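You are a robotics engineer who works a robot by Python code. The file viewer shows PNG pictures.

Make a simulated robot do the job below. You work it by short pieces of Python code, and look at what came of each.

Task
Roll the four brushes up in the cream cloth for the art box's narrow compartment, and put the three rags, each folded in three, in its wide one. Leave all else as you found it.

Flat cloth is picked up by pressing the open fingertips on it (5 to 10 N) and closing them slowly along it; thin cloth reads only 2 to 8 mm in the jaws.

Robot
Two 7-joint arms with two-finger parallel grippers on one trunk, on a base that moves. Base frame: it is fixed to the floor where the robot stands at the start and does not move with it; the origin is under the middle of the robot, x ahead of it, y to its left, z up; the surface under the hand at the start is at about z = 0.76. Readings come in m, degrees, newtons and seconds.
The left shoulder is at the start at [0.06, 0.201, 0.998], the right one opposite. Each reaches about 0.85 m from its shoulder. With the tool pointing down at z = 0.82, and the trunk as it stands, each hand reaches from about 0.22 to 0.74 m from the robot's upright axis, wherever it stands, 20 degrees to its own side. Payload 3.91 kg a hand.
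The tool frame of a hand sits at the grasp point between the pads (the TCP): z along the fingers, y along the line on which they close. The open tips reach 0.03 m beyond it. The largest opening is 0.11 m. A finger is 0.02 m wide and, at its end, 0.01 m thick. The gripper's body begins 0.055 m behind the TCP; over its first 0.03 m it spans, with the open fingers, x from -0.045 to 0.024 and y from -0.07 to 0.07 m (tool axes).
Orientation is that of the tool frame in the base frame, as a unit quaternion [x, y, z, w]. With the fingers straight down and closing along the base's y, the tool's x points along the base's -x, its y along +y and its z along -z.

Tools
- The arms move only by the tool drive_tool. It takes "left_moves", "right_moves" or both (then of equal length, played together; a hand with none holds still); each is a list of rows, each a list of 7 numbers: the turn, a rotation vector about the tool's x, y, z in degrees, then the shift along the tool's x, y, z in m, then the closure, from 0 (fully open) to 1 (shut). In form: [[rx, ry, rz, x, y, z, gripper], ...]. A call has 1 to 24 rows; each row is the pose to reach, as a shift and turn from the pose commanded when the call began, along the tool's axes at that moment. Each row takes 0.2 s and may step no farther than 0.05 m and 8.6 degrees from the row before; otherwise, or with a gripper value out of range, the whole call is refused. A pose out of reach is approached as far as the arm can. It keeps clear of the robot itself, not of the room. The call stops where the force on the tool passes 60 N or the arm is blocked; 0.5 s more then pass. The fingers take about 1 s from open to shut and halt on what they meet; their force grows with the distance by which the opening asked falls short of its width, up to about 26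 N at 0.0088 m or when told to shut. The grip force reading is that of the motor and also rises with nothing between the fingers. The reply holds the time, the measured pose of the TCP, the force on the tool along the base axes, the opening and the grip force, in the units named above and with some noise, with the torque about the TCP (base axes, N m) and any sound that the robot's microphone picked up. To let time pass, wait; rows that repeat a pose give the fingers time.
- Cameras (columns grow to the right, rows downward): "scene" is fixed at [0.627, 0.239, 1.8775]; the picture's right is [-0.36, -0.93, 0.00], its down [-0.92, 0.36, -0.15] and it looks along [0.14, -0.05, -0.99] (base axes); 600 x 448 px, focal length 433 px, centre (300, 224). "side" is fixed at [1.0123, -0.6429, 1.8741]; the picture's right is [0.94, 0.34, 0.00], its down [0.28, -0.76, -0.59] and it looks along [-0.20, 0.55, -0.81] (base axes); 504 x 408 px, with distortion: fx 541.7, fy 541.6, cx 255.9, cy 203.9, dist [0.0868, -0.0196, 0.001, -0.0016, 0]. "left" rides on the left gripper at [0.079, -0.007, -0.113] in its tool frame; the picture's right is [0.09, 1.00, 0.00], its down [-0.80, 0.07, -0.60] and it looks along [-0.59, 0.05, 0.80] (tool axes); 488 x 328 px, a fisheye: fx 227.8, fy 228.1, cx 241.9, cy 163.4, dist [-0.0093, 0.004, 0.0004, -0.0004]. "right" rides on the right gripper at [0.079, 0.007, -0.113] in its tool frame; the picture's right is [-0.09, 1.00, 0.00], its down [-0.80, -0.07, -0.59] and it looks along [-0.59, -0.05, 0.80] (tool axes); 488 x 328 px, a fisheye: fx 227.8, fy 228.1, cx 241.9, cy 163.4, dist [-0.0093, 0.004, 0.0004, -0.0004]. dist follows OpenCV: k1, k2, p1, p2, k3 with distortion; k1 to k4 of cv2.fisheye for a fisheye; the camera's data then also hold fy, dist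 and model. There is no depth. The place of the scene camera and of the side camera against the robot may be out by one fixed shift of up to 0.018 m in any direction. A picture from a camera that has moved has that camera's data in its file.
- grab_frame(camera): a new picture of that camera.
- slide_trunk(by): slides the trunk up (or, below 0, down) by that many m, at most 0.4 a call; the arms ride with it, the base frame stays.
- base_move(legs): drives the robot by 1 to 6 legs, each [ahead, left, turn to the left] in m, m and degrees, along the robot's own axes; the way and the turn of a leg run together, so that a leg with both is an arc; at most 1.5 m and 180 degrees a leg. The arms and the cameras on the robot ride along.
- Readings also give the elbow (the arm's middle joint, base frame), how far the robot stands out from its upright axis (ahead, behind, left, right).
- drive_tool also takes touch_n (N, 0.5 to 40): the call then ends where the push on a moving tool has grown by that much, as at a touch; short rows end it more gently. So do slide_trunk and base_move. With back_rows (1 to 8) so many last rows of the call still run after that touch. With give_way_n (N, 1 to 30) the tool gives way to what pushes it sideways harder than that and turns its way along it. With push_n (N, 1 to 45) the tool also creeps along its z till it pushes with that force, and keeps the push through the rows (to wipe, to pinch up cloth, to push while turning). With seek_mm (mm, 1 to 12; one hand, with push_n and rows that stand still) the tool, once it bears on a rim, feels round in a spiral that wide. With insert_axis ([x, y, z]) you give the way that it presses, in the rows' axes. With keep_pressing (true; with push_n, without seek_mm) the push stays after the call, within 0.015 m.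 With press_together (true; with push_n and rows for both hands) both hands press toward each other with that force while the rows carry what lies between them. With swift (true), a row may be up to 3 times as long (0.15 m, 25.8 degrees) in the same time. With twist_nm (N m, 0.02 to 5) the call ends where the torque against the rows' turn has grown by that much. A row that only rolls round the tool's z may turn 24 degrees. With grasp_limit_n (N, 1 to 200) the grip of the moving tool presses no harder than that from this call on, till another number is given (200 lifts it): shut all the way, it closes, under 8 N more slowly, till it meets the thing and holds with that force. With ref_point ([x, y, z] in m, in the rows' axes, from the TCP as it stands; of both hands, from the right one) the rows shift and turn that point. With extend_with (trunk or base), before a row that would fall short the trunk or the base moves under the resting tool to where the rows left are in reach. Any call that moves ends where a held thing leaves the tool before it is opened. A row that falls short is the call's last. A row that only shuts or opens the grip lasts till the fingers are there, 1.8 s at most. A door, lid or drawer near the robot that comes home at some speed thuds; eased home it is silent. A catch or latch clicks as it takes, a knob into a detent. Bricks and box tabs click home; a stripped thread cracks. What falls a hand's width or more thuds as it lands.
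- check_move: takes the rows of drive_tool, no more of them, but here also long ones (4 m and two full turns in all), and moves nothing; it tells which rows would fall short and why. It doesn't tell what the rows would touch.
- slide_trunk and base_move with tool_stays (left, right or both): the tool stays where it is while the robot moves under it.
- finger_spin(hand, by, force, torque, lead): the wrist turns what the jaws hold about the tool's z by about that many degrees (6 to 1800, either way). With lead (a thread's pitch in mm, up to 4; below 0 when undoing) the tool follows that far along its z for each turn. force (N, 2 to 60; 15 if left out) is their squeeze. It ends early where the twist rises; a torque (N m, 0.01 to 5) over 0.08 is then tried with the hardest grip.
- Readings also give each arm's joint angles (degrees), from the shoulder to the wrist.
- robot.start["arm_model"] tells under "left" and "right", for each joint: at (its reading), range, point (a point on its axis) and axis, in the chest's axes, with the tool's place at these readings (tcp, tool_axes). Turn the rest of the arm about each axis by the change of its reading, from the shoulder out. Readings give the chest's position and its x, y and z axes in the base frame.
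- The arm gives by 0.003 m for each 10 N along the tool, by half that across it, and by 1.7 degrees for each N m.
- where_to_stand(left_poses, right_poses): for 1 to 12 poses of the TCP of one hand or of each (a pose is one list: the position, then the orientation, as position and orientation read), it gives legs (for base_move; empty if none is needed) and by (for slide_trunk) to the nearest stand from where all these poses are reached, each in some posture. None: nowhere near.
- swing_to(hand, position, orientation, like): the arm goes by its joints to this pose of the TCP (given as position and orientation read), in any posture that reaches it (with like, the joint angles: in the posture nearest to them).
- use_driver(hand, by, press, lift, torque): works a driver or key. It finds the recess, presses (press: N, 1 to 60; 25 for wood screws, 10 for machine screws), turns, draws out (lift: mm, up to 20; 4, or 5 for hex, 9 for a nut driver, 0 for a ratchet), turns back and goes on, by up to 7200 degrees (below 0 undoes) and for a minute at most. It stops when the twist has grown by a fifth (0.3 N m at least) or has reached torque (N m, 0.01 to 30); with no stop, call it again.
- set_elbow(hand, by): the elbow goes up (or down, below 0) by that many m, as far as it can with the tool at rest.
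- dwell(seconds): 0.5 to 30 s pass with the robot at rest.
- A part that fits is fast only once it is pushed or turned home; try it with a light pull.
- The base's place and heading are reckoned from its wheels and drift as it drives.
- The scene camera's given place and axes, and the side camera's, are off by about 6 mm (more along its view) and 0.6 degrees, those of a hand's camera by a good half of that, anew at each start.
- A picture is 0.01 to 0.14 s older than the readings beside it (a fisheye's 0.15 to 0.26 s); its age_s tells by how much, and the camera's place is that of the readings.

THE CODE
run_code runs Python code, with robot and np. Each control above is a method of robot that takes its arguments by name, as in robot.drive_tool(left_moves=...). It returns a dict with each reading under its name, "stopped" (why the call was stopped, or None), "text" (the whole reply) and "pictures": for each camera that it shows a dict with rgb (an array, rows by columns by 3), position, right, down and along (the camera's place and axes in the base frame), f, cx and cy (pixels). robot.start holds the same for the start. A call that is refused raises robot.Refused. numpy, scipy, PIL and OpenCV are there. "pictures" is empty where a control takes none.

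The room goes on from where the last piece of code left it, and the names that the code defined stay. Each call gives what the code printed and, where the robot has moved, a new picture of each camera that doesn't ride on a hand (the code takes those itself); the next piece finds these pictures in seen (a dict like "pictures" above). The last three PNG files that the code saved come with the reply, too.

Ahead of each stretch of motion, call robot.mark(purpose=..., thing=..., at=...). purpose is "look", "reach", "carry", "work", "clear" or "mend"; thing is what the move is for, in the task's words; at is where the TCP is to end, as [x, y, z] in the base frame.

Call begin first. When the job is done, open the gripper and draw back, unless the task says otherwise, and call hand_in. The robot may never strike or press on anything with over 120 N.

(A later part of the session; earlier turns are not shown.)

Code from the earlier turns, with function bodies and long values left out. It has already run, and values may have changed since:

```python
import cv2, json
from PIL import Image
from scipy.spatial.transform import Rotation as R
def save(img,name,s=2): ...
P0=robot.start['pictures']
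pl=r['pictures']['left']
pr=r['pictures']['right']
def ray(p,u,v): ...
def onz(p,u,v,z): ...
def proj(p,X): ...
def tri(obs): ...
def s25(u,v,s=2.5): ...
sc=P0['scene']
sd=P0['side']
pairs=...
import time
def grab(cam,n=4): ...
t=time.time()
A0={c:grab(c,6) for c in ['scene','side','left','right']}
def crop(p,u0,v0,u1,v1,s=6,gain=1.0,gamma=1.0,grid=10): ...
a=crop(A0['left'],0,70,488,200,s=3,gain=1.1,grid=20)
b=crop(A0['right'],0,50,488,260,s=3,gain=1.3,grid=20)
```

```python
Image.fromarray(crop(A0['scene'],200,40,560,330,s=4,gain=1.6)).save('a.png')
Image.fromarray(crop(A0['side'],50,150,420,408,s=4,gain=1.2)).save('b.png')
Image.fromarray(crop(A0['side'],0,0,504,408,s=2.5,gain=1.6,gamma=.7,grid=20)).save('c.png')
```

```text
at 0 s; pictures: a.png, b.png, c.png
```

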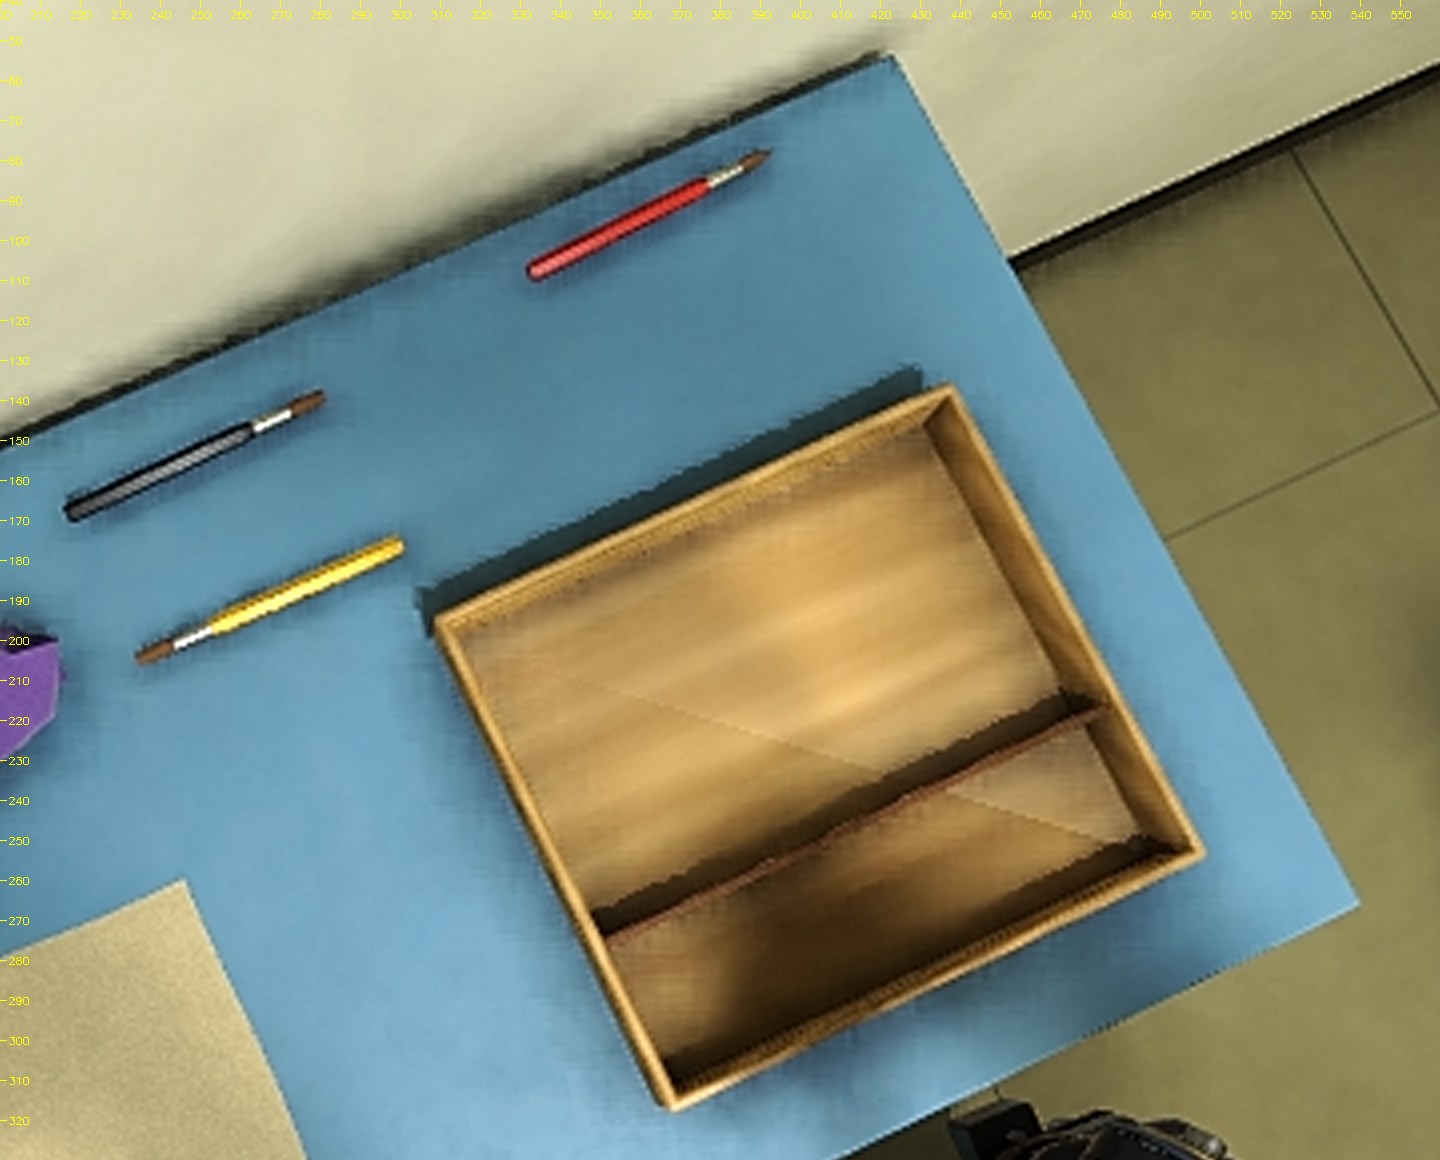

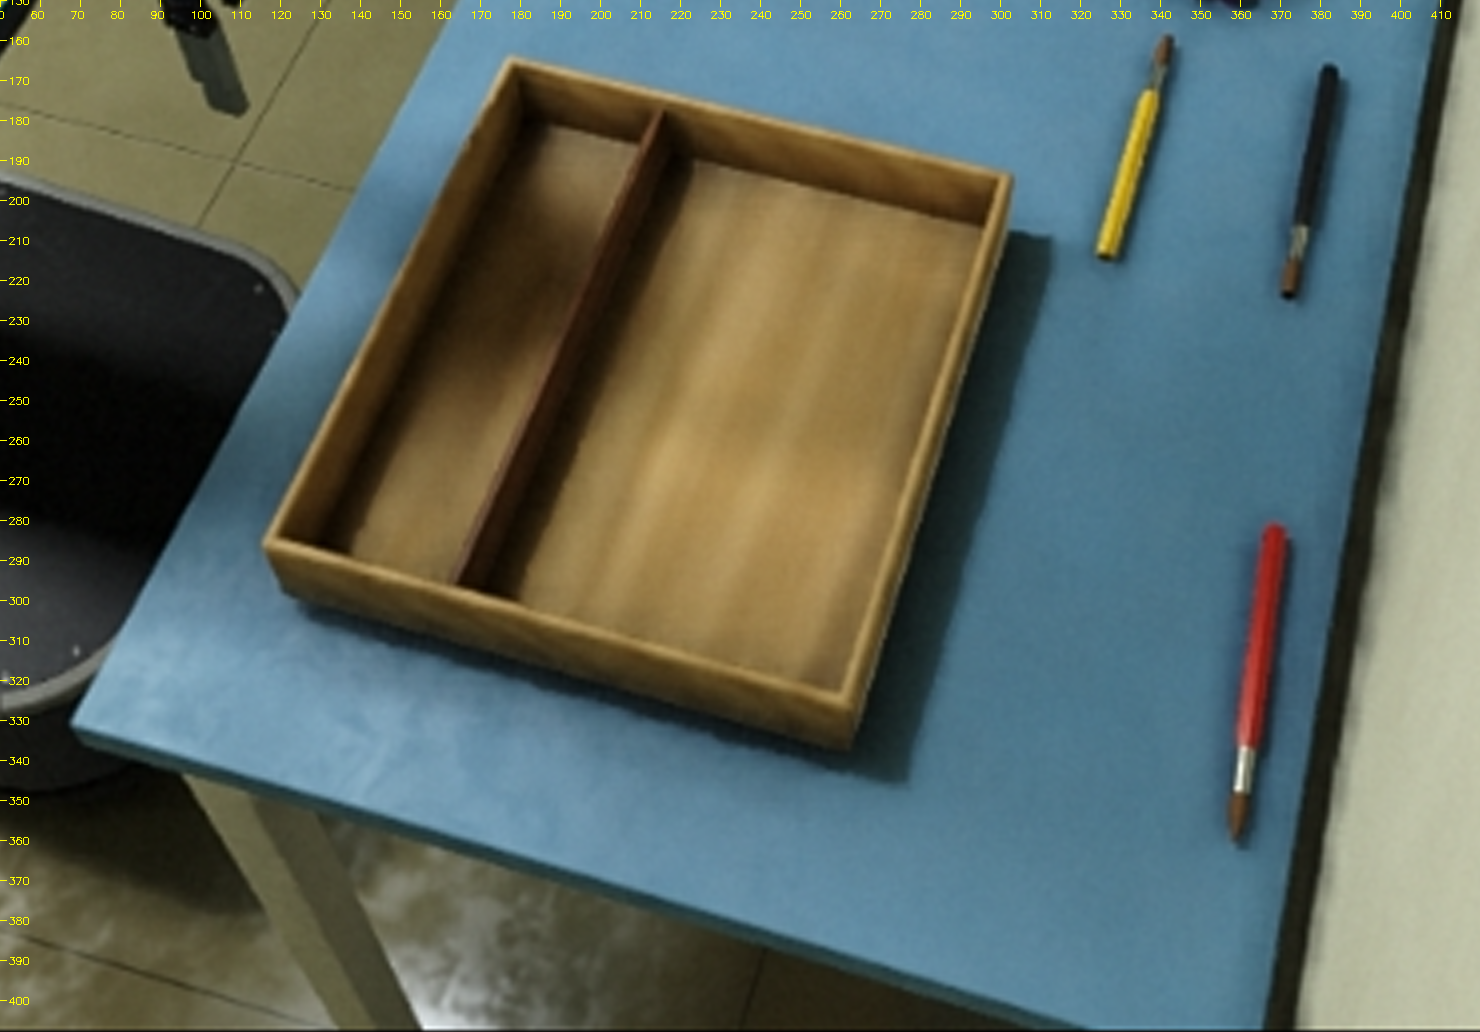

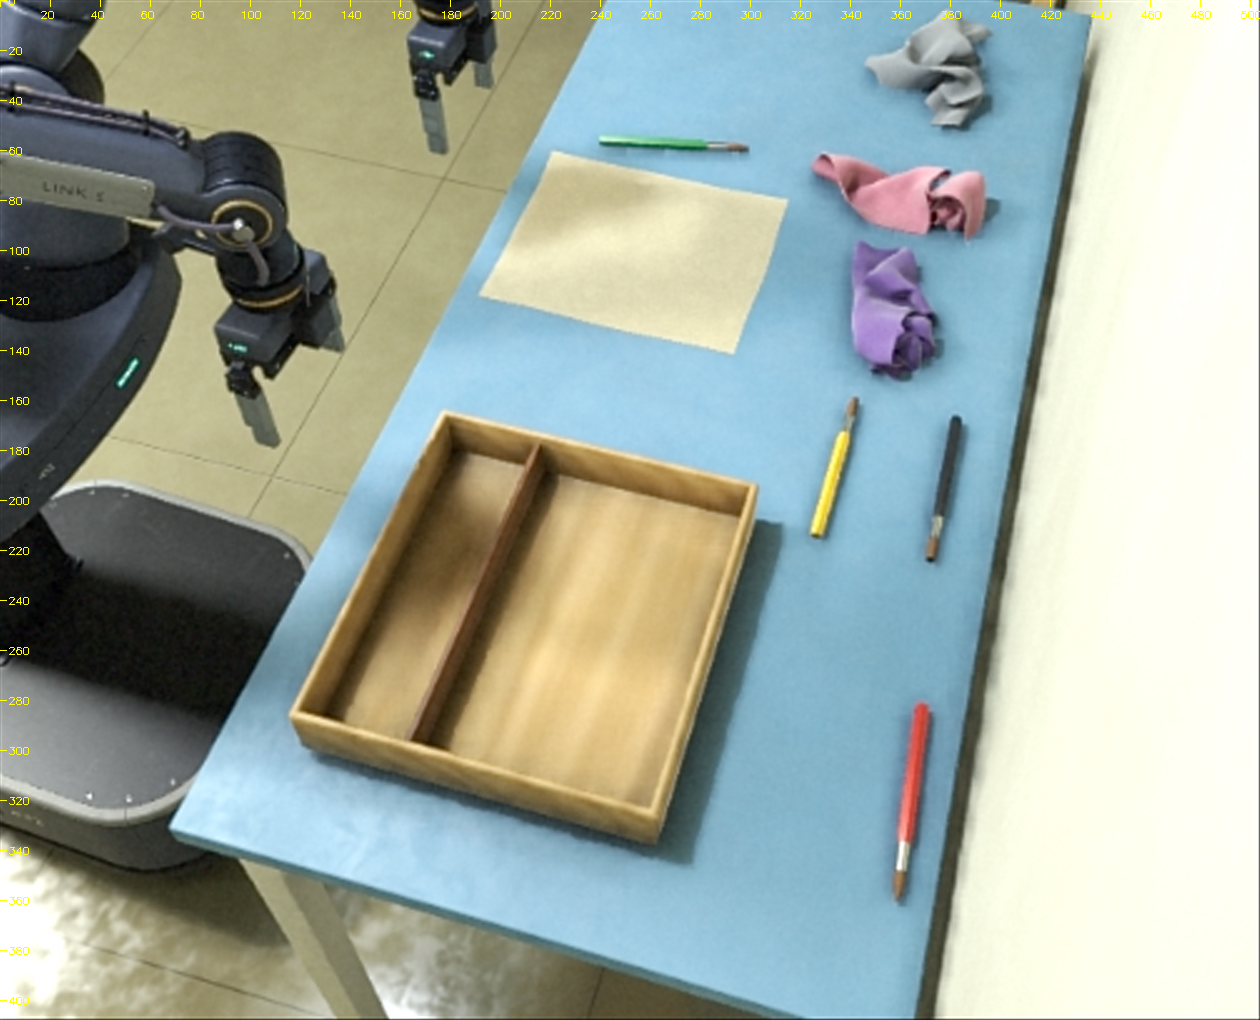

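```python
from scipy.optimize import least_squares
def c2p(u0,v0,s,dy=0): return lambda x,y:(u0+x/s, v0+(y-dy)/s)
sb=c2p(120,250,6); sa=c2p(200,40,4); da=c2p(90,0,6); db=c2p(50,150,4); lc=c2p(0,70,3); rc=c2p(0,50,3,390); s5=c2p(300,280,5)
OBS=[] # (cam pic, camname, pointname, (u,v), sigma)
def ob(pic,cn,name,uv,sig=0.5): OBS.append((pic,cn,name,np.array(uv),sig))
S,D,L,Rr=A0['scene'],A0['side'],A0['left'],A0['right']
for n,xy in dict(cFL=(181,321),cFR=(757,58),cNR=(1048,735),cNL=(456,1020),gE=(332,930),gJ=(143,655),gT=(75,548)).items(): ob(S,'scene',n,sb(*xy))
for n,xy in dict(cNL=(786,360),cFL=(1352,479),cFR=(1221,851),cNR=(608,709),gE=(898,336),gJ=(1157,347),gT=(1257,356)).items(): ob(D,'side',n,da(*xy))
for n,xy in dict(tFR=(893,55),tNR=(1360,903),bFL=(433,620),bFR=(950,382),bNR=(1206,854),bNL=(671,1112),rE=(529,273),rJ=(709,184),rT=(772,152),kE=(67,515),kJ=(254,429),kT=(324,397),yE=(403,545),yJ=(213,629),yT=(137,659),dL=(607,941),dR=(1104,710)).items(): ob(S,'scene',n,sa(*xy),0.6)
for n,xy in dict(tNR=(71,722),bNL=(509,57),bFL=(1014,176),bFR=(853,708),bNR=(262,544),rE=(1276,526),rJ=(1247,746),rT=(1235,842),kE=(1330,66),kJ=(1301,226),kT=(1288,295),yE=(1106,256),yJ=(1151,91),yT=(1168,36),dL=(662,111)).items(): ob(D,'side',n,db(*xy),0.6)
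for n,xy in dict(cNL=(993,148),bNL=(128,291)).items(): ob(L,'left',n,lc(*xy),0.7)
for n,xy in dict(cNR=(1265,494),cFR=(1169,855),cFL=(1367,803),tNR=(188,614),bNR=(299,744),gT=(1435,741)).items(): ob(Rr,'right',n,rc(*xy),0.7)
st=robot.start
def T(r,h): return np.array(r[h+'_position']), R.from_quat(r[h+'_orientation']).as_matrix()
def tp(r,h,v): p,M=T(r,h); return p+M@np.array(v)
FIX={}
def fx(pic,cn,name,X,uv,sig=0.8): FIX[name]=X; ob(pic,cn,name,uv,sig)
fx(D,'side','f1',tp(st,'left',[0,-.064,.03]),da(515,369))
fx(D,'side','f2',tp(st,'left',[0,.055,.03]),da(621,212))
fx(D,'side','f3',tp(st,'right',[0,-.064,.03]),da(103,1071))
fx(S,'scene','f4',tp(st,'left',[-.01,-.06,.03]),sb(922,1014))
fx(S,'scene','f5',tp(st,'right',[-.01,.06,.03]),s5(553,309))
fx(L,'left','f6',tp(st,'left',[.01,-.055,.03]),lc(492,125),1.5)
fx(L,'left','f7',tp(st,'left',[-.01,-.055,.03]),lc(499,192),1.5)
fx(L,'left','f8',tp(st,'left',[.01,.055,.03]),lc(946,162),1.5)
fx(L,'left','f9',tp(st,'left',[-.01,.055,.03]),lc(930,225),1.5)
fx(Rr,'right','f10',tp(st,'right',[.01,-.055,.03]),rc(491,633),1.5)
fx(Rr,'right','f11',tp(st,'right',[-.01,-.055,.03]),rc(510,694),1.5)
fx(Rr,'right','f12',tp(st,'right',[.01,.055,.03]),rc(940,596),1.5)
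CAMS=['scene','side','left','right']
def corr(p,c):
    # c: shift & rotation in the camera's own axes
    M=np.stack([p['right'],p['down'],p['along']],1)
    U,_,Vt=np.linalg.svd(M); M=U@Vt
    q=dict(p); q['position']=p['position']+M@c[:3]; M2=M@R.from_rotvec(c[3:]).as_matrix()
    q['right'],q['down'],q['along']=M2.T; return q
ZT_PRIOR=[0.76,0.006]
def BA():
    names=sorted({o[2] for o in OBS if o[2] not in FIX})
    X0=[]
    for n in names:
        oo=[o for o in OBS if o[2]==n]; X0.append(onz(oo[0][0],*oo[0][3],0.78))
    def f(x):
        C={c:x[6*i:6*i+6] for i,c in enumerate(CAMS)}; zt,zb=x[24:26]; X=dict(zip(names,x[26:].reshape(-1,3))); X.update(FIX)
        res=[]
        for pic,cn,n,uv,sig in OBS: res+=list((proj(corr(pic,C[cn]),X[n])[0]-uv)/sig)
        for c in CAMS:
            big=c in('scene','side'); res+=list(C[c][:3]/(0.011 if big else 0.003))+list(C[c][3:]/np.radians(0.5 if big else 0.35))
        for n in names:
            if n[0]=='c': res.append((X[n][2]-zt-0.0015)/0.001)
            if n[0]=='t': res.append((X[n][2]-zt)/0.0005)
            if n[0]=='b': res.append((X[n][2]-zb)/0.0005)
            if n[0] in 'rkyg': res.append((X[n][2]-zt-0.007)/0.002)
            if n[0]=='d': res.append((X[n][2]-zb+0.005)/0.01)
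        res.append((X['dL'][2]-X['dR'][2])/0.0005)
        res.append((zt-ZT_PRIOR[0])/ZT_PRIOR[1])
        return np.array(res)
    s=least_squares(f,np.r_[np.zeros(24),0.76,0.82,np.ravel(X0)],loss='soft_l1',x_scale=0.01)
    x=s.x; C={c:x[6*i:6*i+6] for i,c in enumerate(CAMS)}; X=dict(zip(names,x[26:].reshape(-1,3)))
    r=f(x)
    for i,o in enumerate(OBS):
        if np.hypot(*r[2*i:2*i+2])>2: print('res',o[1],o[2],(r[2*i:2*i+2]*o[4]).round(1))
    for c in CAMS: print(c,(C[c][:3]*1000).round(1),np.degrees(C[c][3:]).round(2))
    print('zt,zb',x[24:26])
    return C,X,x[24]
CAL,PTS,ZT=BA()
for n,v in PTS.items(): print(n,v.round(4))
```

```text
scene [-0.3 -1.2 24.7] [ 0.29 -0.1  -0.05]
side [-1.4  6.8  5.8] [-0.17 -0.23 -0.31]
left [ 1.5  4.  -1.3] [ 0.06 -0.01  0.58]
right [ 3.  -0.4 -3.9] [-0.1   0.01  0.28]
zt,zb [0.76005343 0.81751893]
bFL [0.8431 0.1355 0.8174]
bFR [ 0.8687 -0.22    0.8175]
bNL [0.5186 0.1129 0.8175]
bNR [ 0.5424 -0.2426  0.8176]
cFL [0.7385 0.5967 0.7615]
cFR [0.7548 0.3373 0.7614]
cNL [0.4392 0.579  0.7618]
cNR [0.4557 0.3204 0.7612]
dL [0.6232 0.1096 0.8119]
dR [ 0.6444 -0.2255  0.8119]
gE [0.4892 0.6125 0.7671]
gJ [0.6169 0.6503 0.7673]
gT [0.6669 0.6632 0.7667]
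kE [1.0026 0.328  0.7678]
kJ [1.014  0.195  0.7676]
kT [1.0184 0.1436 0.7664]
rE [ 1.0487 -0.0132  0.767 ]
rJ [ 1.0639 -0.147   0.7681]
rT [ 1.0704 -0.1974  0.7662]
tFR [ 1.1083 -0.3034  0.7601]
tNR [ 0.4738 -0.3466  0.76  ]
yE [0.9068 0.1318 0.7669]
yJ [0.8983 0.2661 0.768 ]
yT [0.8967 0.3174 0.7674]
at 0 s; pictures: none, as the robot has not moved
```

```python
def G(cam,n=3): return corr(grab(cam,n),CAL[cam])
def ortho(p,x0,x1,y0,y1,z=0.762,res=0.001,gain=1.5,grid=0.05,gamma=1.0,pts=None):
    # up = +x, left = +y
    xs=np.arange(x1,x0,-res); ys=np.arange(y1,y0,-res)
    XX,YY=np.meshgrid(xs,ys,indexing='ij')
    uv=proj(p,np.stack([XX.ravel(),YY.ravel(),np.full(XX.size,z)],1)).reshape(*XX.shape,2).astype(np.float32)
    img=255*(np.clip(np.asarray(p['rgb'],np.float32)*gain,0,255)/255)**gamma
    out=np.clip(cv2.remap(img.astype(np.float32),uv[...,0],uv[...,1],cv2.INTER_CUBIC),0,255).astype(np.uint8).copy()
    if grid:
        gx=np.arange(np.ceil(x0/grid-1e-6)*grid,x1,grid); gy=np.arange(np.ceil(y0/grid-1e-6)*grid,y1,grid)
        for x in gx:
            r=int(round((x1-x)/res)); cv2.putText(out,'%.2f'%x,(2,r+4),0,0.4,(255,255,0),1)
            for y in gy:
                c=int(round((y1-y)/res)); cv2.drawMarker(out,(c,r),(255,255,255),cv2.MARKER_CROSS,5,1)
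        for y in gy:
            c=int(round((y1-y)/res)); cv2.putText(out,'%.2f'%y,(c-14,12),0,0.4,(255,255,0),1)
    if pts is not None:
        for q in pts: cv2.circle(out,(int(round((y1-q[1])/res)),int(round((x1-q[0])/res))),4,(255,0,0),1)
    return out
def png(a,name): Image.fromarray(a).save(name)
Sc=corr(A0['scene'],CAL['scene']); Sd=corr(A0['side'],CAL['side'])
png(ortho(Sc,0.35,1.2,-0.4,1.2,res=0.0011,grid=0.1),'a.png')
png(ortho(Sd,0.35,1.2,-0.4,1.4,res=0.0012,grid=0.1,gain=1.2),'b.png')
print('wall foot',onz(Sc,*sa(1030,268),0.0),onz(Sc,*sa(1430,76),0.0))
print('skirting top',onz(Sc,*sa(1030,252),0.08),onz(Sc,*sa(1430,64),0.08))
print('chest led',tri([(Sc,*s5(745,832)),(Sd,51,149)]))
print('chest mark',tri([(Sc,*s5(997,736)),(Sd,18.5,188)]))
print('base screw',tri([(Sc,*s5(330,597)),(Sd,*db(258,289))]))
for z in (0.8,0.9,1.0): print('chest edge',z,onz(Sc,*s5(800,780),z),onz(Sc,*s5(1000,712),z), onz(Sd,72,112,z),onz(Sd,60,152,z))
print('table far left',onz(Sd,436.5,6,.76))
```

```text
wall foot [ 1.14581405 -0.72004035  0.        ] [ 1.19338248 -1.24503528  0.        ]
skirting top [ 1.14033375 -0.68623657  0.08      ] [ 1.18194347 -1.18736255  0.08      ]
chest led (array([0.1906717 , 0.05001053, 0.80985575]), [0.0016, 0.0016])
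chest mark (array([ 0.1798144 , -0.07807384,  0.79647003]), [0.0002, 0.0002])
base screw (array([0.21131469, 0.15790075, 0.33222764]), [0.0097, 0.0097])
chest edge 0.8 [0.1962064  0.01497864 0.8       ] [ 0.19007373 -0.08281822  0.8       ] [0.16338443 0.19231888 0.8       ] [0.2116665  0.05583052 0.8       ]
chest edge 0.9 [0.23755098 0.03610859 0.9       ] [ 0.23200056 -0.05240335  0.9       ] [0.24300468 0.11369489 0.9       ] [ 0.28675494 -0.00998252  0.9       ]
chest edge 1.0 [0.27889556 0.05723855 1.        ] [ 0.27392738 -0.02198848  1.        ] [0.32262493 0.0350709  1.        ] [ 0.36184338 -0.07579555  1.        ]
table far left [1.0121983  1.08272766 0.76      ]
at 0 s; pictures: a.png, b.png
```

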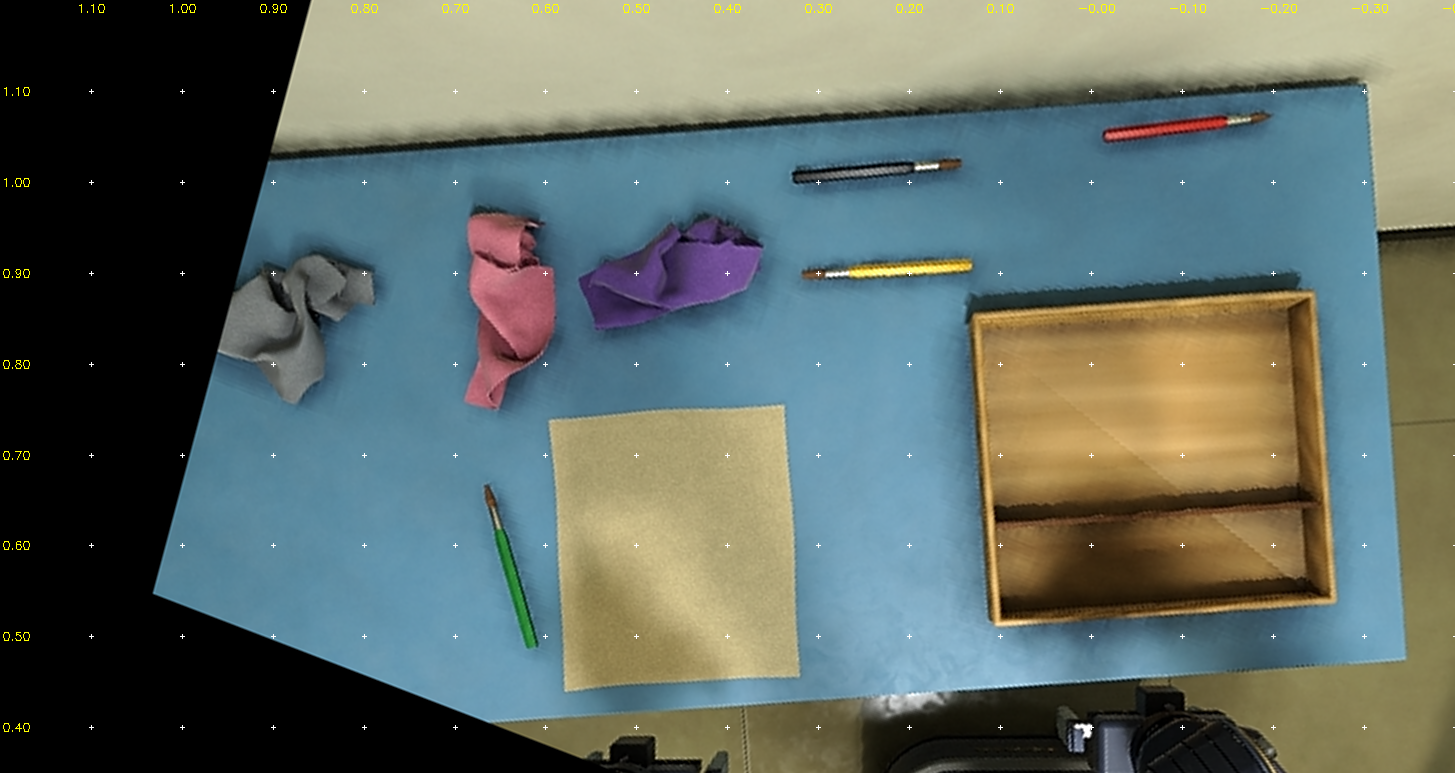

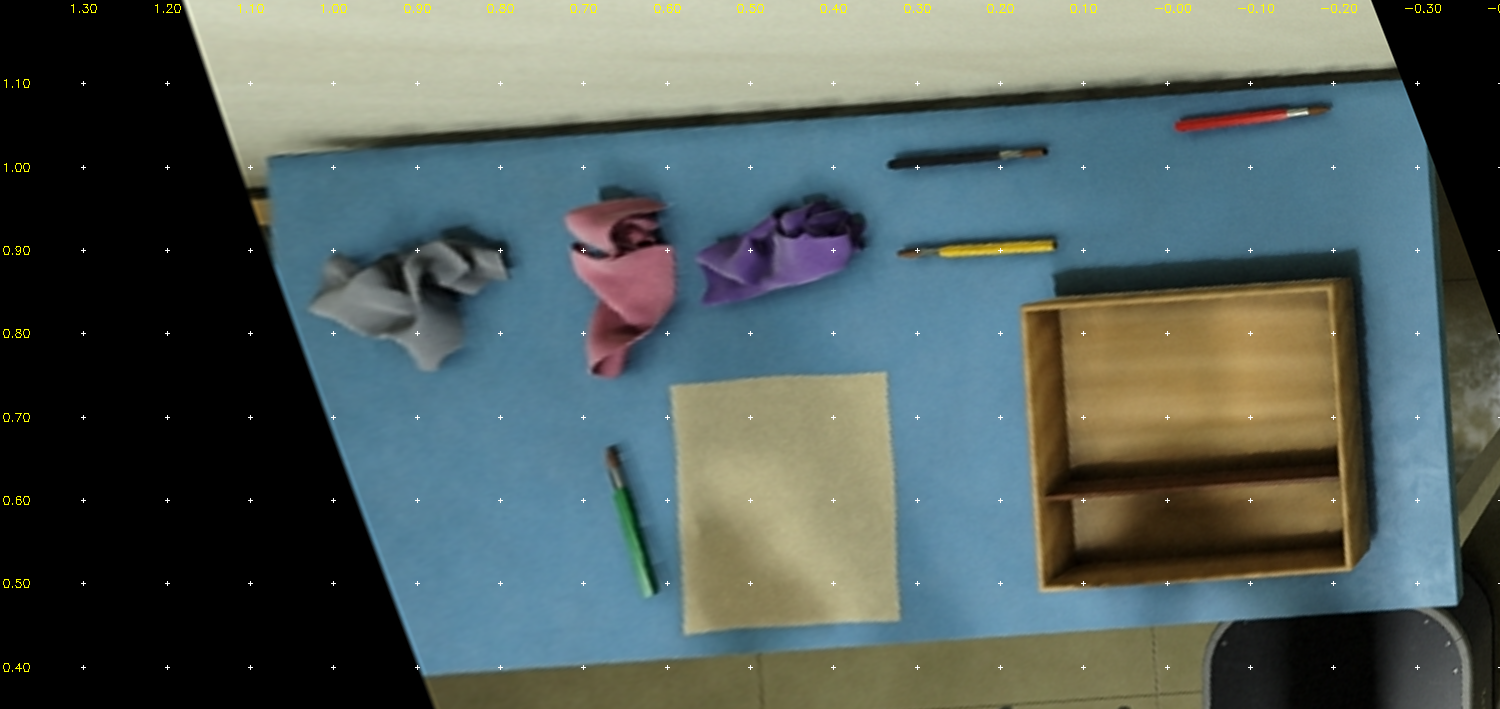

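```python
TH=np.arctan2(PTS['tFR'][1]-PTS['tNR'][1],PTS['tFR'][0]-PTS['tNR'][0]); print('table angle',np.degrees(TH))
EX=np.array([np.cos(TH),np.sin(TH),0]); EY=np.array([-np.sin(TH),np.cos(TH),0]); EZ=np.array([0,0,1.])
RT=np.stack([EX,EY,EZ],1)
def W(a,b=None,z=None):
    v=np.array(a,float) if b is None else np.array([a,b,z],float)
    return RT@v
def Tb(p): return RT.T@np.array(p)
for n,v in PTS.items(): print(n,Tb(v).round(4))
DOWN=np.array([[-1,0,0],[0,1,0],[0,0,-1.]])
def ori(yaw=0,tilt=0,side=0):
    # table frame: yaw about z of the down-pointing tool; then tilt>0 points the fingers to +x'; side>0 points them to +y'
    return RT@R.from_euler('x',side,degrees=True).as_matrix()@R.from_euler('y',-tilt,degrees=True).as_matrix()@R.from_euler('z',yaw,degrees=True).as_matrix()@DOWN
def q(M): return list(R.from_matrix(M).as_quat())
for tilt in (0,10,15,20,30):
  for yaw in (90,-90):
    M=ori(yaw,tilt); p=np.array([1.056,-0.08,0.766])-0.026*M[:,2]
    r=robot.where_to_stand(right_poses=[list(p)+q(M)])
    print(tilt,yaw,r['text'])
```

```text
table angle 3.89608916939132
bFL [0.8504 0.0779 0.8174]
bFR [ 0.8517 -0.2786  0.8175]
bNL [0.5251 0.0774 0.8175]
bNR [ 0.5246 -0.2789  0.8176]
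cFL [0.7773 0.5451 0.7615]
cFR [0.776  0.2853 0.7614]
cNL [0.4775 0.5479 0.7618]
cNR [0.4765 0.2887 0.7612]
dL [0.6292 0.0671 0.8119]
dR [ 0.6276 -0.2687  0.8119]
gE [0.5297 0.5778 0.7671]
gJ [0.6597 0.6069 0.7673]
gT [0.7104 0.6164 0.7667]
kE [1.0225 0.2591 0.7678]
kJ [1.0249 0.1256 0.7676]
kT [1.0258 0.0741 0.7664]
rE [ 1.0454 -0.0844  0.767 ]
rJ [ 1.0514 -0.2189  0.7681]
rT [ 1.0545 -0.2697  0.7662]
tFR [ 1.0851 -0.378   0.7601]
tNR [ 0.4491 -0.378   0.76  ]
yE [0.9137 0.0699 0.7669]
yJ [0.9143 0.2044 0.768 ]
yT [0.9162 0.2557 0.7674]
0 90 legs: [[0.525, 0.075, 0.0]]
by: 0.1
0 -90 legs: [[0.525, 0.075, 0.0]]
by: 0.1
10 90 legs: [[0.45, 0.075, 0.0]]
by: 0.1
10 -90 legs: [[0.45, 0.075, 0.0]]
by: 0.1
15 90 legs: [[0.45, 0.075, 0.0]]
by: 0.1
15 -90 legs: [[0.45, 0.075, 0.0]]
by: 0.1
20 90 legs: [[0.45, 0.075, 0.0]]
by: 0.1
20 -90 legs: [[0.45, 0.075, 0.0]]
by: 0.1
30 90 legs: [[0.375, 0.075, 0.0]]
by: 0.1
30 -90 legs: [[0.375, 0.075, 0.0]]
by: 0.1
at 0 s; pictures: scene, side
```

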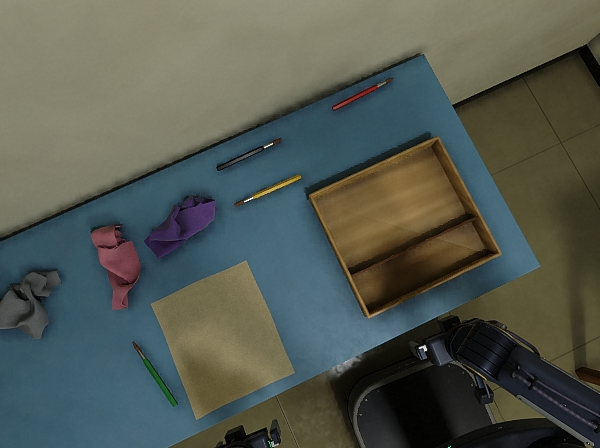

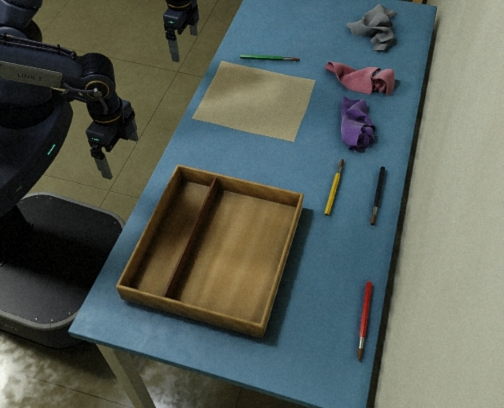

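```python
for x in (1.1,1.2,1.3,1.5,1.8):
    r=robot.where_to_stand(right_poses=[[x,-0.08,0.80]+q(ori(90,0))]); print(x,r['text'].replace('\n',' '))
png(crop(A0['side'],0,0,150,360,s=3.5,gain=2.5,gamma=.6),'a.png')
```

```text
1.1 legs: [[0.525, 0.075, 0.0]] by: 0.1
1.2 legs: [[0.45, 0.075, 0.0], [0.0, 0.0, 30.0]] by: 0.1
1.3 legs: [[0.825, -0.525, 0.0], [0.0, 0.0, 90.0]] by: 0.1
1.5 legs: None by: None
1.8 legs: None by: None
at 0 s; pictures: scene, side, a.png
```

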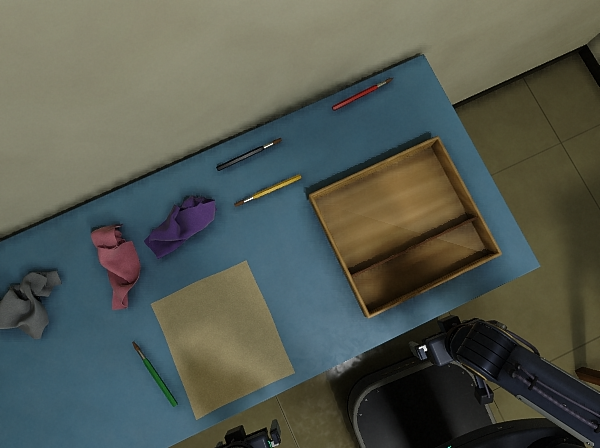

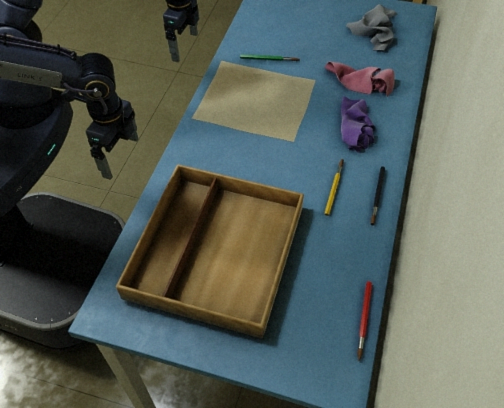

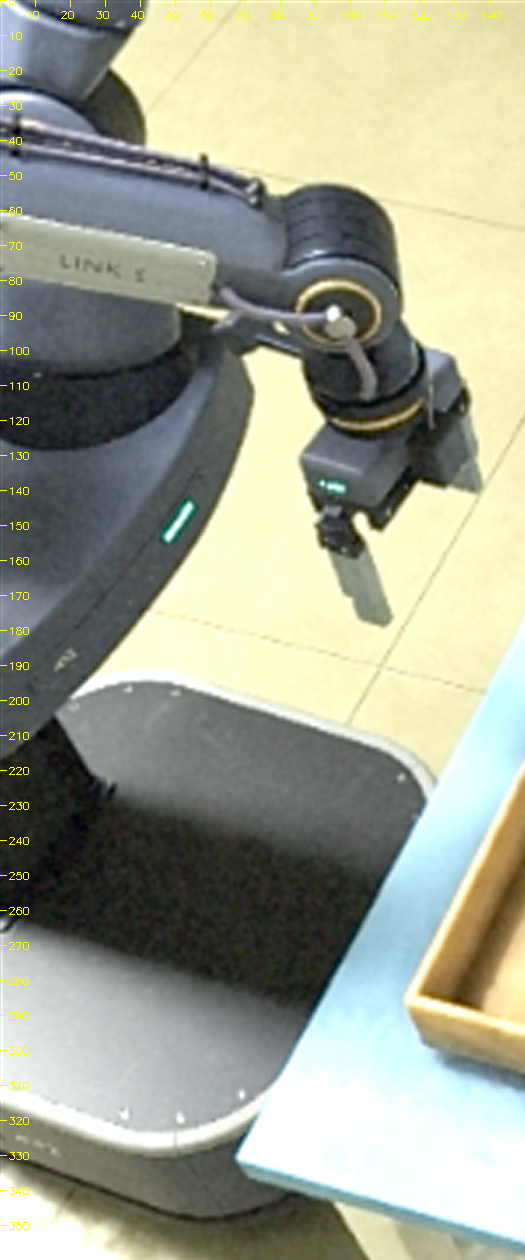

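```python
AM=robot.start['arm_model']
def fk(h,qd,full=False):
    m=AM[h]; Rm=np.eye(3); t=np.zeros(3); pts=[]
    for i in range(7):
        p=np.array(m['point'][i]); a=np.array(m['axis'][i]); a=a/np.linalg.norm(a)
        pts.append(Rm@p+t)
        Ri=R.from_rotvec(a*np.radians(qd[i]-m['at'][i])).as_matrix()
        t=t+Rm@(p-Ri@p); Rm=Rm@Ri
    P=Rm@np.array(m['tcp'])+t; M=Rm@np.array(m['tool_axes']).T
    return (P,M,pts) if full else (P,M)
def ik(h,P,M,stand,q0=None,w=2e-5):
    # stand: x,y,heading,chest z
    Rc=R.from_euler('z',stand[2],degrees=True).as_matrix(); c=np.array([stand[0],stand[1],stand[3]])
    Pl=Rc.T@(P-c); Ml=Rc.T@M; m=AM[h]; lo,hi=np.array(m['range']).T
    q0=np.array(m['at'] if q0 is None else q0,float); q0=np.clip(q0,lo+3.1,hi-3.1)
    def f(x):
        p,Mx=fk(h,x); return np.r_[p-Pl,0.2*R.from_matrix(Mx@Ml.T).as_rotvec(),w*(x-q0)]
    s=least_squares(f,q0,bounds=(lo+3,hi-3)); r=f(s.x)
    return s.x,np.linalg.norm(r[:6]),Rc@fk(h,s.x,True)[2][3]+c
print(np.linalg.norm(np.array(AM['left']['point'][3])-AM['left']['point'][1]),np.linalg.norm(np.array(AM['left']['point'][5])-AM['left']['point'][3]))
red=PTS['rE']*0.4+PTS['rJ']*0.6; blk=PTS['kE']*0.4+PTS['kJ']*0.6; yel=PTS['yE']*0.4+PTS['yJ']*0.6; grn=PTS['gE']*0.4+PTS['gJ']*0.6
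for bx in (0.34,0.38,0.42):
  for h,P,tl in (('right',red,10),('right',red,14),('left',blk,0),('left',blk,6)):
    for yaw in (90,-90):
        M=ori(yaw,tl); x,e,el=ik(h,P-0.026*M[:,2],M,(bx,0.12,3.9,1.13))
        print(bx,h,tl,yaw,x.round(0),round(e,4),el.round(2))
print('column',onz(Sd,28,226,.25),onz(Sd,28,226,.33),onz(Sd,2,262,.25), 'base top', [tri([(Sc,*s5(*a)),(Sd,*db(258,289))]) for a in ((388,553),(330,597),(300,671))])
```

```text
0.33806750805127667 0.31207026452387293
0.34 right 10 90 [  9.  83.  -2.  34. -21.  51. -89.] 0.0 [ 0.75 -0.12  1.15]
0.34 right 10 -90 [  3.  85. -25.  34.   8.  50.  81.] 0.0 [ 0.75 -0.08  1.15]
0.34 right 14 90 [ 10.  80.   1.  42. -27.  43. -85.] 0.0 [ 0.74 -0.13  1.16]
0.34 right 14 -90 [  1.  82. -27.  42.  11.  41.  79.] 0.0 [ 0.75 -0.08  1.17]
0.34 left 0 90 [ -7.  97.  -8.  17. -12.  70. 103.] 0.0001 [0.72 0.29 1.11]
0.34 left 0 -90 [ -6.  97.   4.  17. -25.  70. -75.] 0.0001 [0.72 0.3  1.1 ]
0.34 left 6 90 [-11.  90. -17.  35.  -5.  54. 103.] 0.0 [0.72 0.29 1.16]
0.34 left 6 -90 [ -4.  89.   6.  35. -33.  56. -68.] 0.0 [0.72 0.32 1.15]
0.38 right 10 90 [ 11.  75.   2.  53. -30.  42. -81.] 0.0 [ 0.78 -0.14  1.19]
0.38 right 10 -90 [ -2.  78. -29.  53.  14.  40.  77.] 0.0 [ 0.78 -0.07  1.2 ]
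0.38 right 14 90 [ 12.  73.   3.  58. -35.  35. -77.] 0.0 [ 0.77 -0.15  1.2 ]
0.38 right 14 -90 [ -3.  77. -29.  58.  17.  32.  74.] 0.0 [ 0.78 -0.07  1.21]
0.38 left 0 90 [-13.  86. -18.  43.  -2.  55. 102.] 0.0 [0.76 0.28 1.18]
0.38 left 0 -90 [ -3.  85.   8.  43. -33.  58. -66.] 0.0 [0.76 0.34 1.16]
0.38 left 6 90 [-17.  83. -24.  53.   4.  43. 100.] 0.0 [0.75 0.27 1.2 ]
0.38 left 6 -90 [ -3.  81.   7.  53. -39.  48. -60.] 0.0 [0.76 0.35 1.19]
0.42 right 10 90 [ 12.  70.   3.  67. -37.  35. -74.] 0.0 [ 0.81 -0.16  1.22]
0.42 right 10 -90 [ -5.  74. -30.  67.  18.  32.  73.] 0.0 [ 0.81 -0.06  1.23]
0.42 right 14 90 [ 12.  68.   3.  71. -42.  28. -69.] 0.0 [ 0.81 -0.16  1.22]
0.42 right 14 -90 [ -5.  72. -29.  71.  20.  25.  69.] 0.0 [ 0.81 -0.06  1.24]
0.42 left 0 90 [-18.  81. -23.  59.   5.  46.  99.] 0.0 [0.79 0.27 1.22]
0.42 left 0 -90 [ -2.  79.   9.  59. -38.  51. -59.] 0.0 [0.79 0.36 1.2 ]
0.42 left 6 90 [-22.  80. -28.  67.  12.  36.  95.] 0.0 [0.78 0.25 1.23]
0.42 left 6 -90 [ -3.  76.   7.  67. -43.  41. -52.] 0.0 [0.79 0.36 1.21]
column [-0.11556662  0.08014878  0.25      ] [-0.05974265  0.04422004  0.33      ] [-0.11083269 -0.07229574  0.25      ] base top [(array([0.24629547, 0.11840755, 0.40578923]), [0.0059, 0.0059]), (array([0.21131469, 0.15790075, 0.33222764]), [0.0097, 0.0097]), (array([0.160897  , 0.19614726, 0.25437106]), [0.0006, 0.0006])]
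at 0 s; pictures: none, as the robot has not moved
```

```python
Lc=corr(A0['left'],CAL['left']); p0,M0=T(st,'left')
def toolpt(pic,p0,M0,u,v,axis,val):
    o,d=ray(pic,u,v); o=M0.T@(o-p0); d=M0.T@d; return (o+d*(val-o[axis])/d[axis]).round(4)
for nm,(u,v) in dict(barL=(196/2,338/2),barR=(752/2,380/2),bar2L=(170/2,428/2),bar2R=(778/2,452/2),housL=(124/2,540/2),housR=(820/2,560/2)).items():
    print(nm,toolpt(Lc,p0,M0,u,v,0,0.024),toolpt(Lc,p0,M0,u,v,0,0.03))
for nm,xy in dict(tipOut=(460,125),tipIn=(492,125),step1=(418,178),step2=(393,182),base=(315,295),baseIn=(372,305)).items(): print(nm,toolpt(Lc,p0,M0,*lc(*xy),0,0.01))
# brush widths
def prof(p,a,b,z=0.767):
    d=(b-a)/np.linalg.norm(b-a); n=np.cross(EZ,d); o=np.arange(-0.015,0.0151,0.001); out=[]
    for k in o:
        X=np.array([a+(b-a)*t+n*k for t in np.linspace(.15,.85,40)]); uv=proj(p,X).astype(np.float32)
        out.append(cv2.remap(p['rgb'].astype(np.float32),uv[None,:,0],uv[None,:,1],cv2.INTER_LINEAR)[0].mean(0))
    return o,np.array(out)
for k in 'ry':
  for p in (Sc,Sd):
    o,v=prof(p,PTS[k+'E'],PTS[k+'J']); print(k,(v[:,0]-v[:,2]).round(0))
png(crop(A0['scene'],400,0,600,140,s=6,gain=1.6),'a.png')
```

```text
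barL [ 0.024  -0.058  -0.0546] [ 0.03   -0.0519 -0.0617]
barR [ 0.024   0.0538 -0.0577] [ 0.03    0.047  -0.0644]
bar2L [ 0.024  -0.0513 -0.0775] [ 0.03  -0.046 -0.082]
bar2R [ 0.024   0.0505 -0.0765] [ 0.03    0.044  -0.0811]
housL [ 0.024  -0.0497 -0.0984] [ 0.03   -0.0446 -0.1005]
housR [ 0.024   0.049  -0.0983] [ 0.03    0.0427 -0.1003]
tipOut [ 0.01  -0.064  0.031]
tipIn [ 0.01   -0.0557  0.0313]
step1 [ 0.01   -0.0642  0.0036]
step2 [ 0.01   -0.0694  0.0016]
base [ 0.01   -0.0682 -0.0371]
baseIn [ 0.01   -0.0563 -0.0384]
r [-35. -34. -33. -32. -28. -23. -16.  -5.   8.  24.  40.  56.  70.  80.
  87.  90.  89.  85.  77.  67.  54.  40.  25.  10.  -3. -14. -23. -28.
 -32. -34. -35.]
r [-45. -44. -42. -39. -34. -25. -11.   7.  29.  51.  71.  87.  97. 102.
 103. 101.  97.  90.  81.  69.  54.  37.  20.   5.  -8. -18. -25. -31.
 -35. -39. -41.]
y [-41. -39. -34. -28. -18.  -5.  11.  29.  48.  65.  80.  93. 102. 108.
 111. 111. 107.  98.  85.  68.  48.  27.   8.  -9. -22. -31. -36. -39.
 -41. -42. -42.]
y [-42. -38. -33. -26. -18.  -7.   7.  24.  42.  61.  79.  96. 110. 121.
 129. 133. 132. 126. 114.  96.  74.  49.  24.   1. -17. -31. -40. -46.
 -50. -52. -53.]
at 0 s; pictures: a.png
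```

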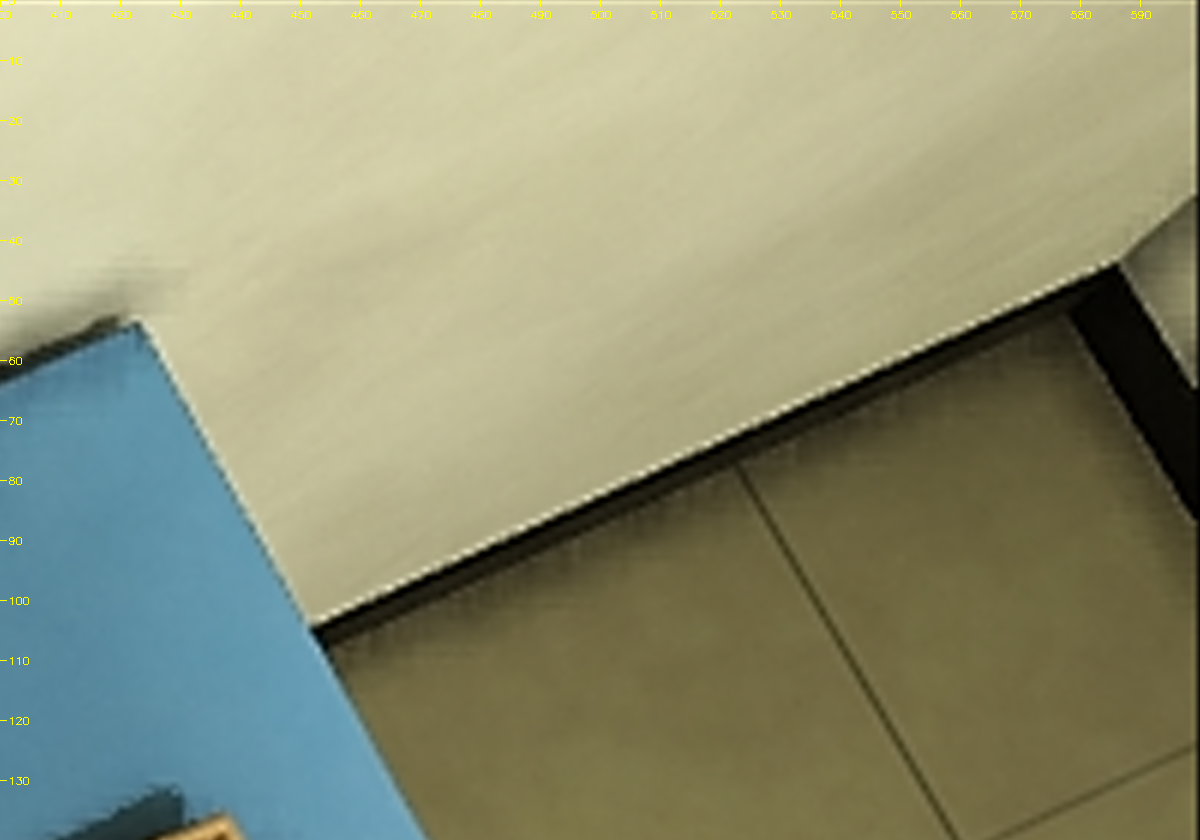

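```python
from scipy.spatial.transform import Slerp
from scipy.interpolate import PchipInterpolator
ODO=[np.eye(3),np.zeros(3)]   # world = ODO[0]@odo + ODO[1]
LAST={'r':robot.start}; CMD={}; GRIP={'left':0.0,'right':0.0}
def o2w(P,M=None): return ODO[0]@P+ODO[1] if M is None else (ODO[0]@P+ODO[1],ODO[0]@M)
def w2o(P,M=None): return ODO[0].T@(P-ODO[1]) if M is None else (ODO[0].T@(P-ODO[1]),ODO[0].T@M)
def meas(h): return o2w(*T(LAST['r'],h))
def sync(hs=('left','right')):
    for h in hs: CMD[h]=T(LAST['r'],h)
sync()
def cmd(h): return o2w(*CMD[h])
def gw(w): return float(np.clip(1-w/0.11,0,1))
def show(r=None,hs=('left','right')):
    r=r or LAST['r']; print('t',r['time'],'stopped:',r['stopped'],'| base',r.get('robot x, y, heading'),'chest z',r['chest position'][2])
    for h in hs:
        P,M=o2w(*T(r,h)); print(' ',h,'tip(T)',Tb(P+0.03*M[:,2]).round(4),'z',Tb(M[:,2]).round(2),'F',r[h+'_ft_force'],'w',r[h+'_width'],'g',r[h+'_gripper_force'],'q',np.round(r[h+'_joint angles']).astype(int).tolist())
    keys=('time','left_','right_','trunk','robot x','stands','chest','stopped')
    for ln in r['text'].split('\n'):
        if not ln.startswith(keys): print('  >',ln)
def mark(purpose,thing,P): robot.mark(purpose=purpose,thing=thing,at=[float(v) for v in w2o(np.array(P,float))])
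def build(paths,v=0.035,w=7.0,n=None,ease=True):
    # paths: {hand:[(P,M,width),...]} world TCP waypoints, equal count; returns sampled poses per hand
    hs=list(paths); K=len(paths[hs[0]]); full={}
    for h in hs:
        P,M=cmd(h); pts=[(P,M,GRIP[h])]
        for p_,m_,w_ in paths[h]: pts.append((pts[-1][0] if p_ is None else np.array(p_,float),pts[-1][1] if m_ is None else m_,pts[-1][2] if w_ is None else gw(w_)))
        full[h]=pts
    vs=np.broadcast_to(v,K); ws=np.broadcast_to(w,K)
    dur=[max(max(np.linalg.norm(full[h][i+1][0]-full[h][i][0])/vs[i],np.degrees(R.from_matrix(full[h][i][1].T@full[h][i+1][1]).magnitude())/ws[i],abs(full[h][i+1][2]-full[h][i][2])/0.25,0.3) for h in hs) for i in range(K)]
    tt=np.r_[0,np.cumsum(dur)]; N=n or int(np.ceil(tt[-1]+(1 if ease and tt[-1]>2 else 0)))
    while True:
        u=np.arange(1,N+1)/N
        if ease and N>3:
            sp=np.ones(N); sp[0]=sp[-1]=0.5; u=np.cumsum(sp)/sp.sum()
        ts=np.clip(u*tt[-1],0,tt[-1]); out={}; ok=True
        for h in hs:
            Ps=PchipInterpolator(tt,np.array([a[0] for a in full[h]]))(ts) if K>1 else full[h][0][0]+np.outer(u,full[h][1][0]-full[h][0][0])
            Ms=Slerp(tt,R.from_matrix([a[1] for a in full[h]]))(ts).as_matrix(); gs=np.interp(ts,tt,[a[2] for a in full[h]])
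            out[h]=list(zip(Ps,Ms,gs)); prev=full[h][0]
            for a in out[h]:
                if np.linalg.norm(a[0]-prev[0])>0.049 or np.degrees(R.from_matrix(prev[1].T@a[1]).magnitude())>8.3: ok=False
                prev=a
        if ok: return out
        N+=1
def torows(h,seq):
    P0_,M0_=cmd(h)
    return [[*map(float,R.from_matrix(M0_.T@M).as_rotvec(degrees=True)),*map(float,M0_.T@(P-P0_)),float(np.clip(g,0,1))] for P,M,g in seq]
def play(seqs,**kw):
    N=len(next(iter(seqs.values()))); nc=int(np.ceil(N/24)); per=int(np.ceil(N/nc))
    for i in range(0,N,per):
        args={h+'_moves':torows(h,s[i:i+per]) for h,s in seqs.items()}
        r=robot.drive_tool(**args,**kw); LAST['r']=r
        for h,s in seqs.items():
            P,M,g=s[i:i+per][-1]; GRIP[h]=float(g); CMD[h]=w2o(P,M)
            Pm,Mm=meas(h)
            if r['stopped'] or 'push_n' in kw or np.linalg.norm(Pm-P)>0.008 or R.from_matrix(Mm.T@M).magnitude()>0.06:
                if not r['stopped'] and 'push_n' not in kw: print('!! off target',h,(Pm-P).round(4),np.degrees(R.from_matrix(Mm.T@M).magnitude()).round(1))
                sync([h])
        if r['stopped']: break
    return r
def move(v=0.035,w=7.0,n=None,hold=0,ease=True,kw={},**paths):
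    s=build(paths,v,w,n,ease)
    for h in s: s[h]+= [s[h][-1]]*hold
    return play(s,**kw)
def check(v=0.035,w=7.0,**paths):
    s=build(paths,v,w); N=len(next(iter(s.values()))); idx=np.unique(np.linspace(0,N-1,min(N,24)).round().astype(int))
    r=robot.check_move(**{h+'_moves':torows(h,[s[h][i] for i in idx]) for h in s}); print(N,'rows:',r['text'])
def tipP(tip,M): return np.array(tip,float)-0.03*M[:,2]
def HC(h,n=3):
    p=G(h,n); p['position']=o2w(p['position'])
    for k in('right','down','along'): p[k]=ODO[0]@p[k]
    return p
def drive(xt,yt,hd=None):
    # to a stand given in table coordinates
    x,y,a=LAST['r']['robot x, y, heading']; P=o2w(np.array([x,y,0.])); a=np.radians(a)+np.arctan2(ODO[0][1,0],ODO[0][0,0])
    da=(TH if hd is None else TH+np.radians(hd))-a; d=W(xt,yt,0)-P
    d=R.from_euler('z',-a-da/2).apply(d)
    r=robot.base_move(legs=[[float(d[0]),float(d[1]),float(np.degrees(da))]]); LAST['r']=r; sync(); return r
mark('reach','red brush and black brush',red+[0,0,0.026])
LAST['r']=robot.slide_trunk(by=0.135); sync(); show()
r=drive(0.37,0.08); print(r['text'])
```

```text
t 2.2 stopped: None | base [-0.0027, 0.0017, 0.2] chest z 1.1333
  left tip(T) [0.4256 0.4177 1.0322] z [-0. -0. -1.] F [-0.5, -0.1, 0.5] w 0.1099 g 0.1 q [27, 16, -2, 96, -20, 60, -20]
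  right tip(T) [ 0.4443 -0.028   1.066 ] z [-0. -0. -1.] F [0.1, 0.1, 0.3] w 0.1099 g 0.0 q [-45, 38, -17, 89, -7, 65, 34]
time: 4.7
left_position: [0.7316, 0.5701, 1.0636]
left_orientation: [-0.031, 1.0, -0.001, 0.0]
left_ft_force: [-0.1, 0.4, 0.3]
left_moment: [-0.06, 0.0, 0.0]
left_width: 0.1099
left_gripper_force: 0.2
left_joint angles: [27.1, 15.4, -1.7, 96.2, -19.7, 60.0, -20.1]
left_elbow: [0.4831, 0.461, 1.426]
right_position: [0.808, 0.1311, 1.0976]
right_orientation: [-0.032, 0.999, -0.001, -0.001]
right_ft_force: [0.1, 0.1, 0.6]
right_moment: [-0.01, 0.01, 0.0]
right_width: 0.1099
right_gripper_force: 0.1
right_joint angles: [-44.8, 37.8, -17.4, 88.8, -7.5, 65.1, 33.7]
right_elbow: [0.582, -0.041, 1.435]
trunk travel left (down, up): [-0.578, 0.012]
robot x, y, heading: [0.3656, 0.1047, 3.6]
stands out: [0.5, 0.29, 0.52, 0.3]
chest position: [0.3666, 0.1024, 1.1334]
chest axes: [[0.998, 0.063, -0.001], [-0.063, 0.998, -0.0007], [0.001, 0.0008, 1.0]]
at 5 s; pictures: scene, side
```

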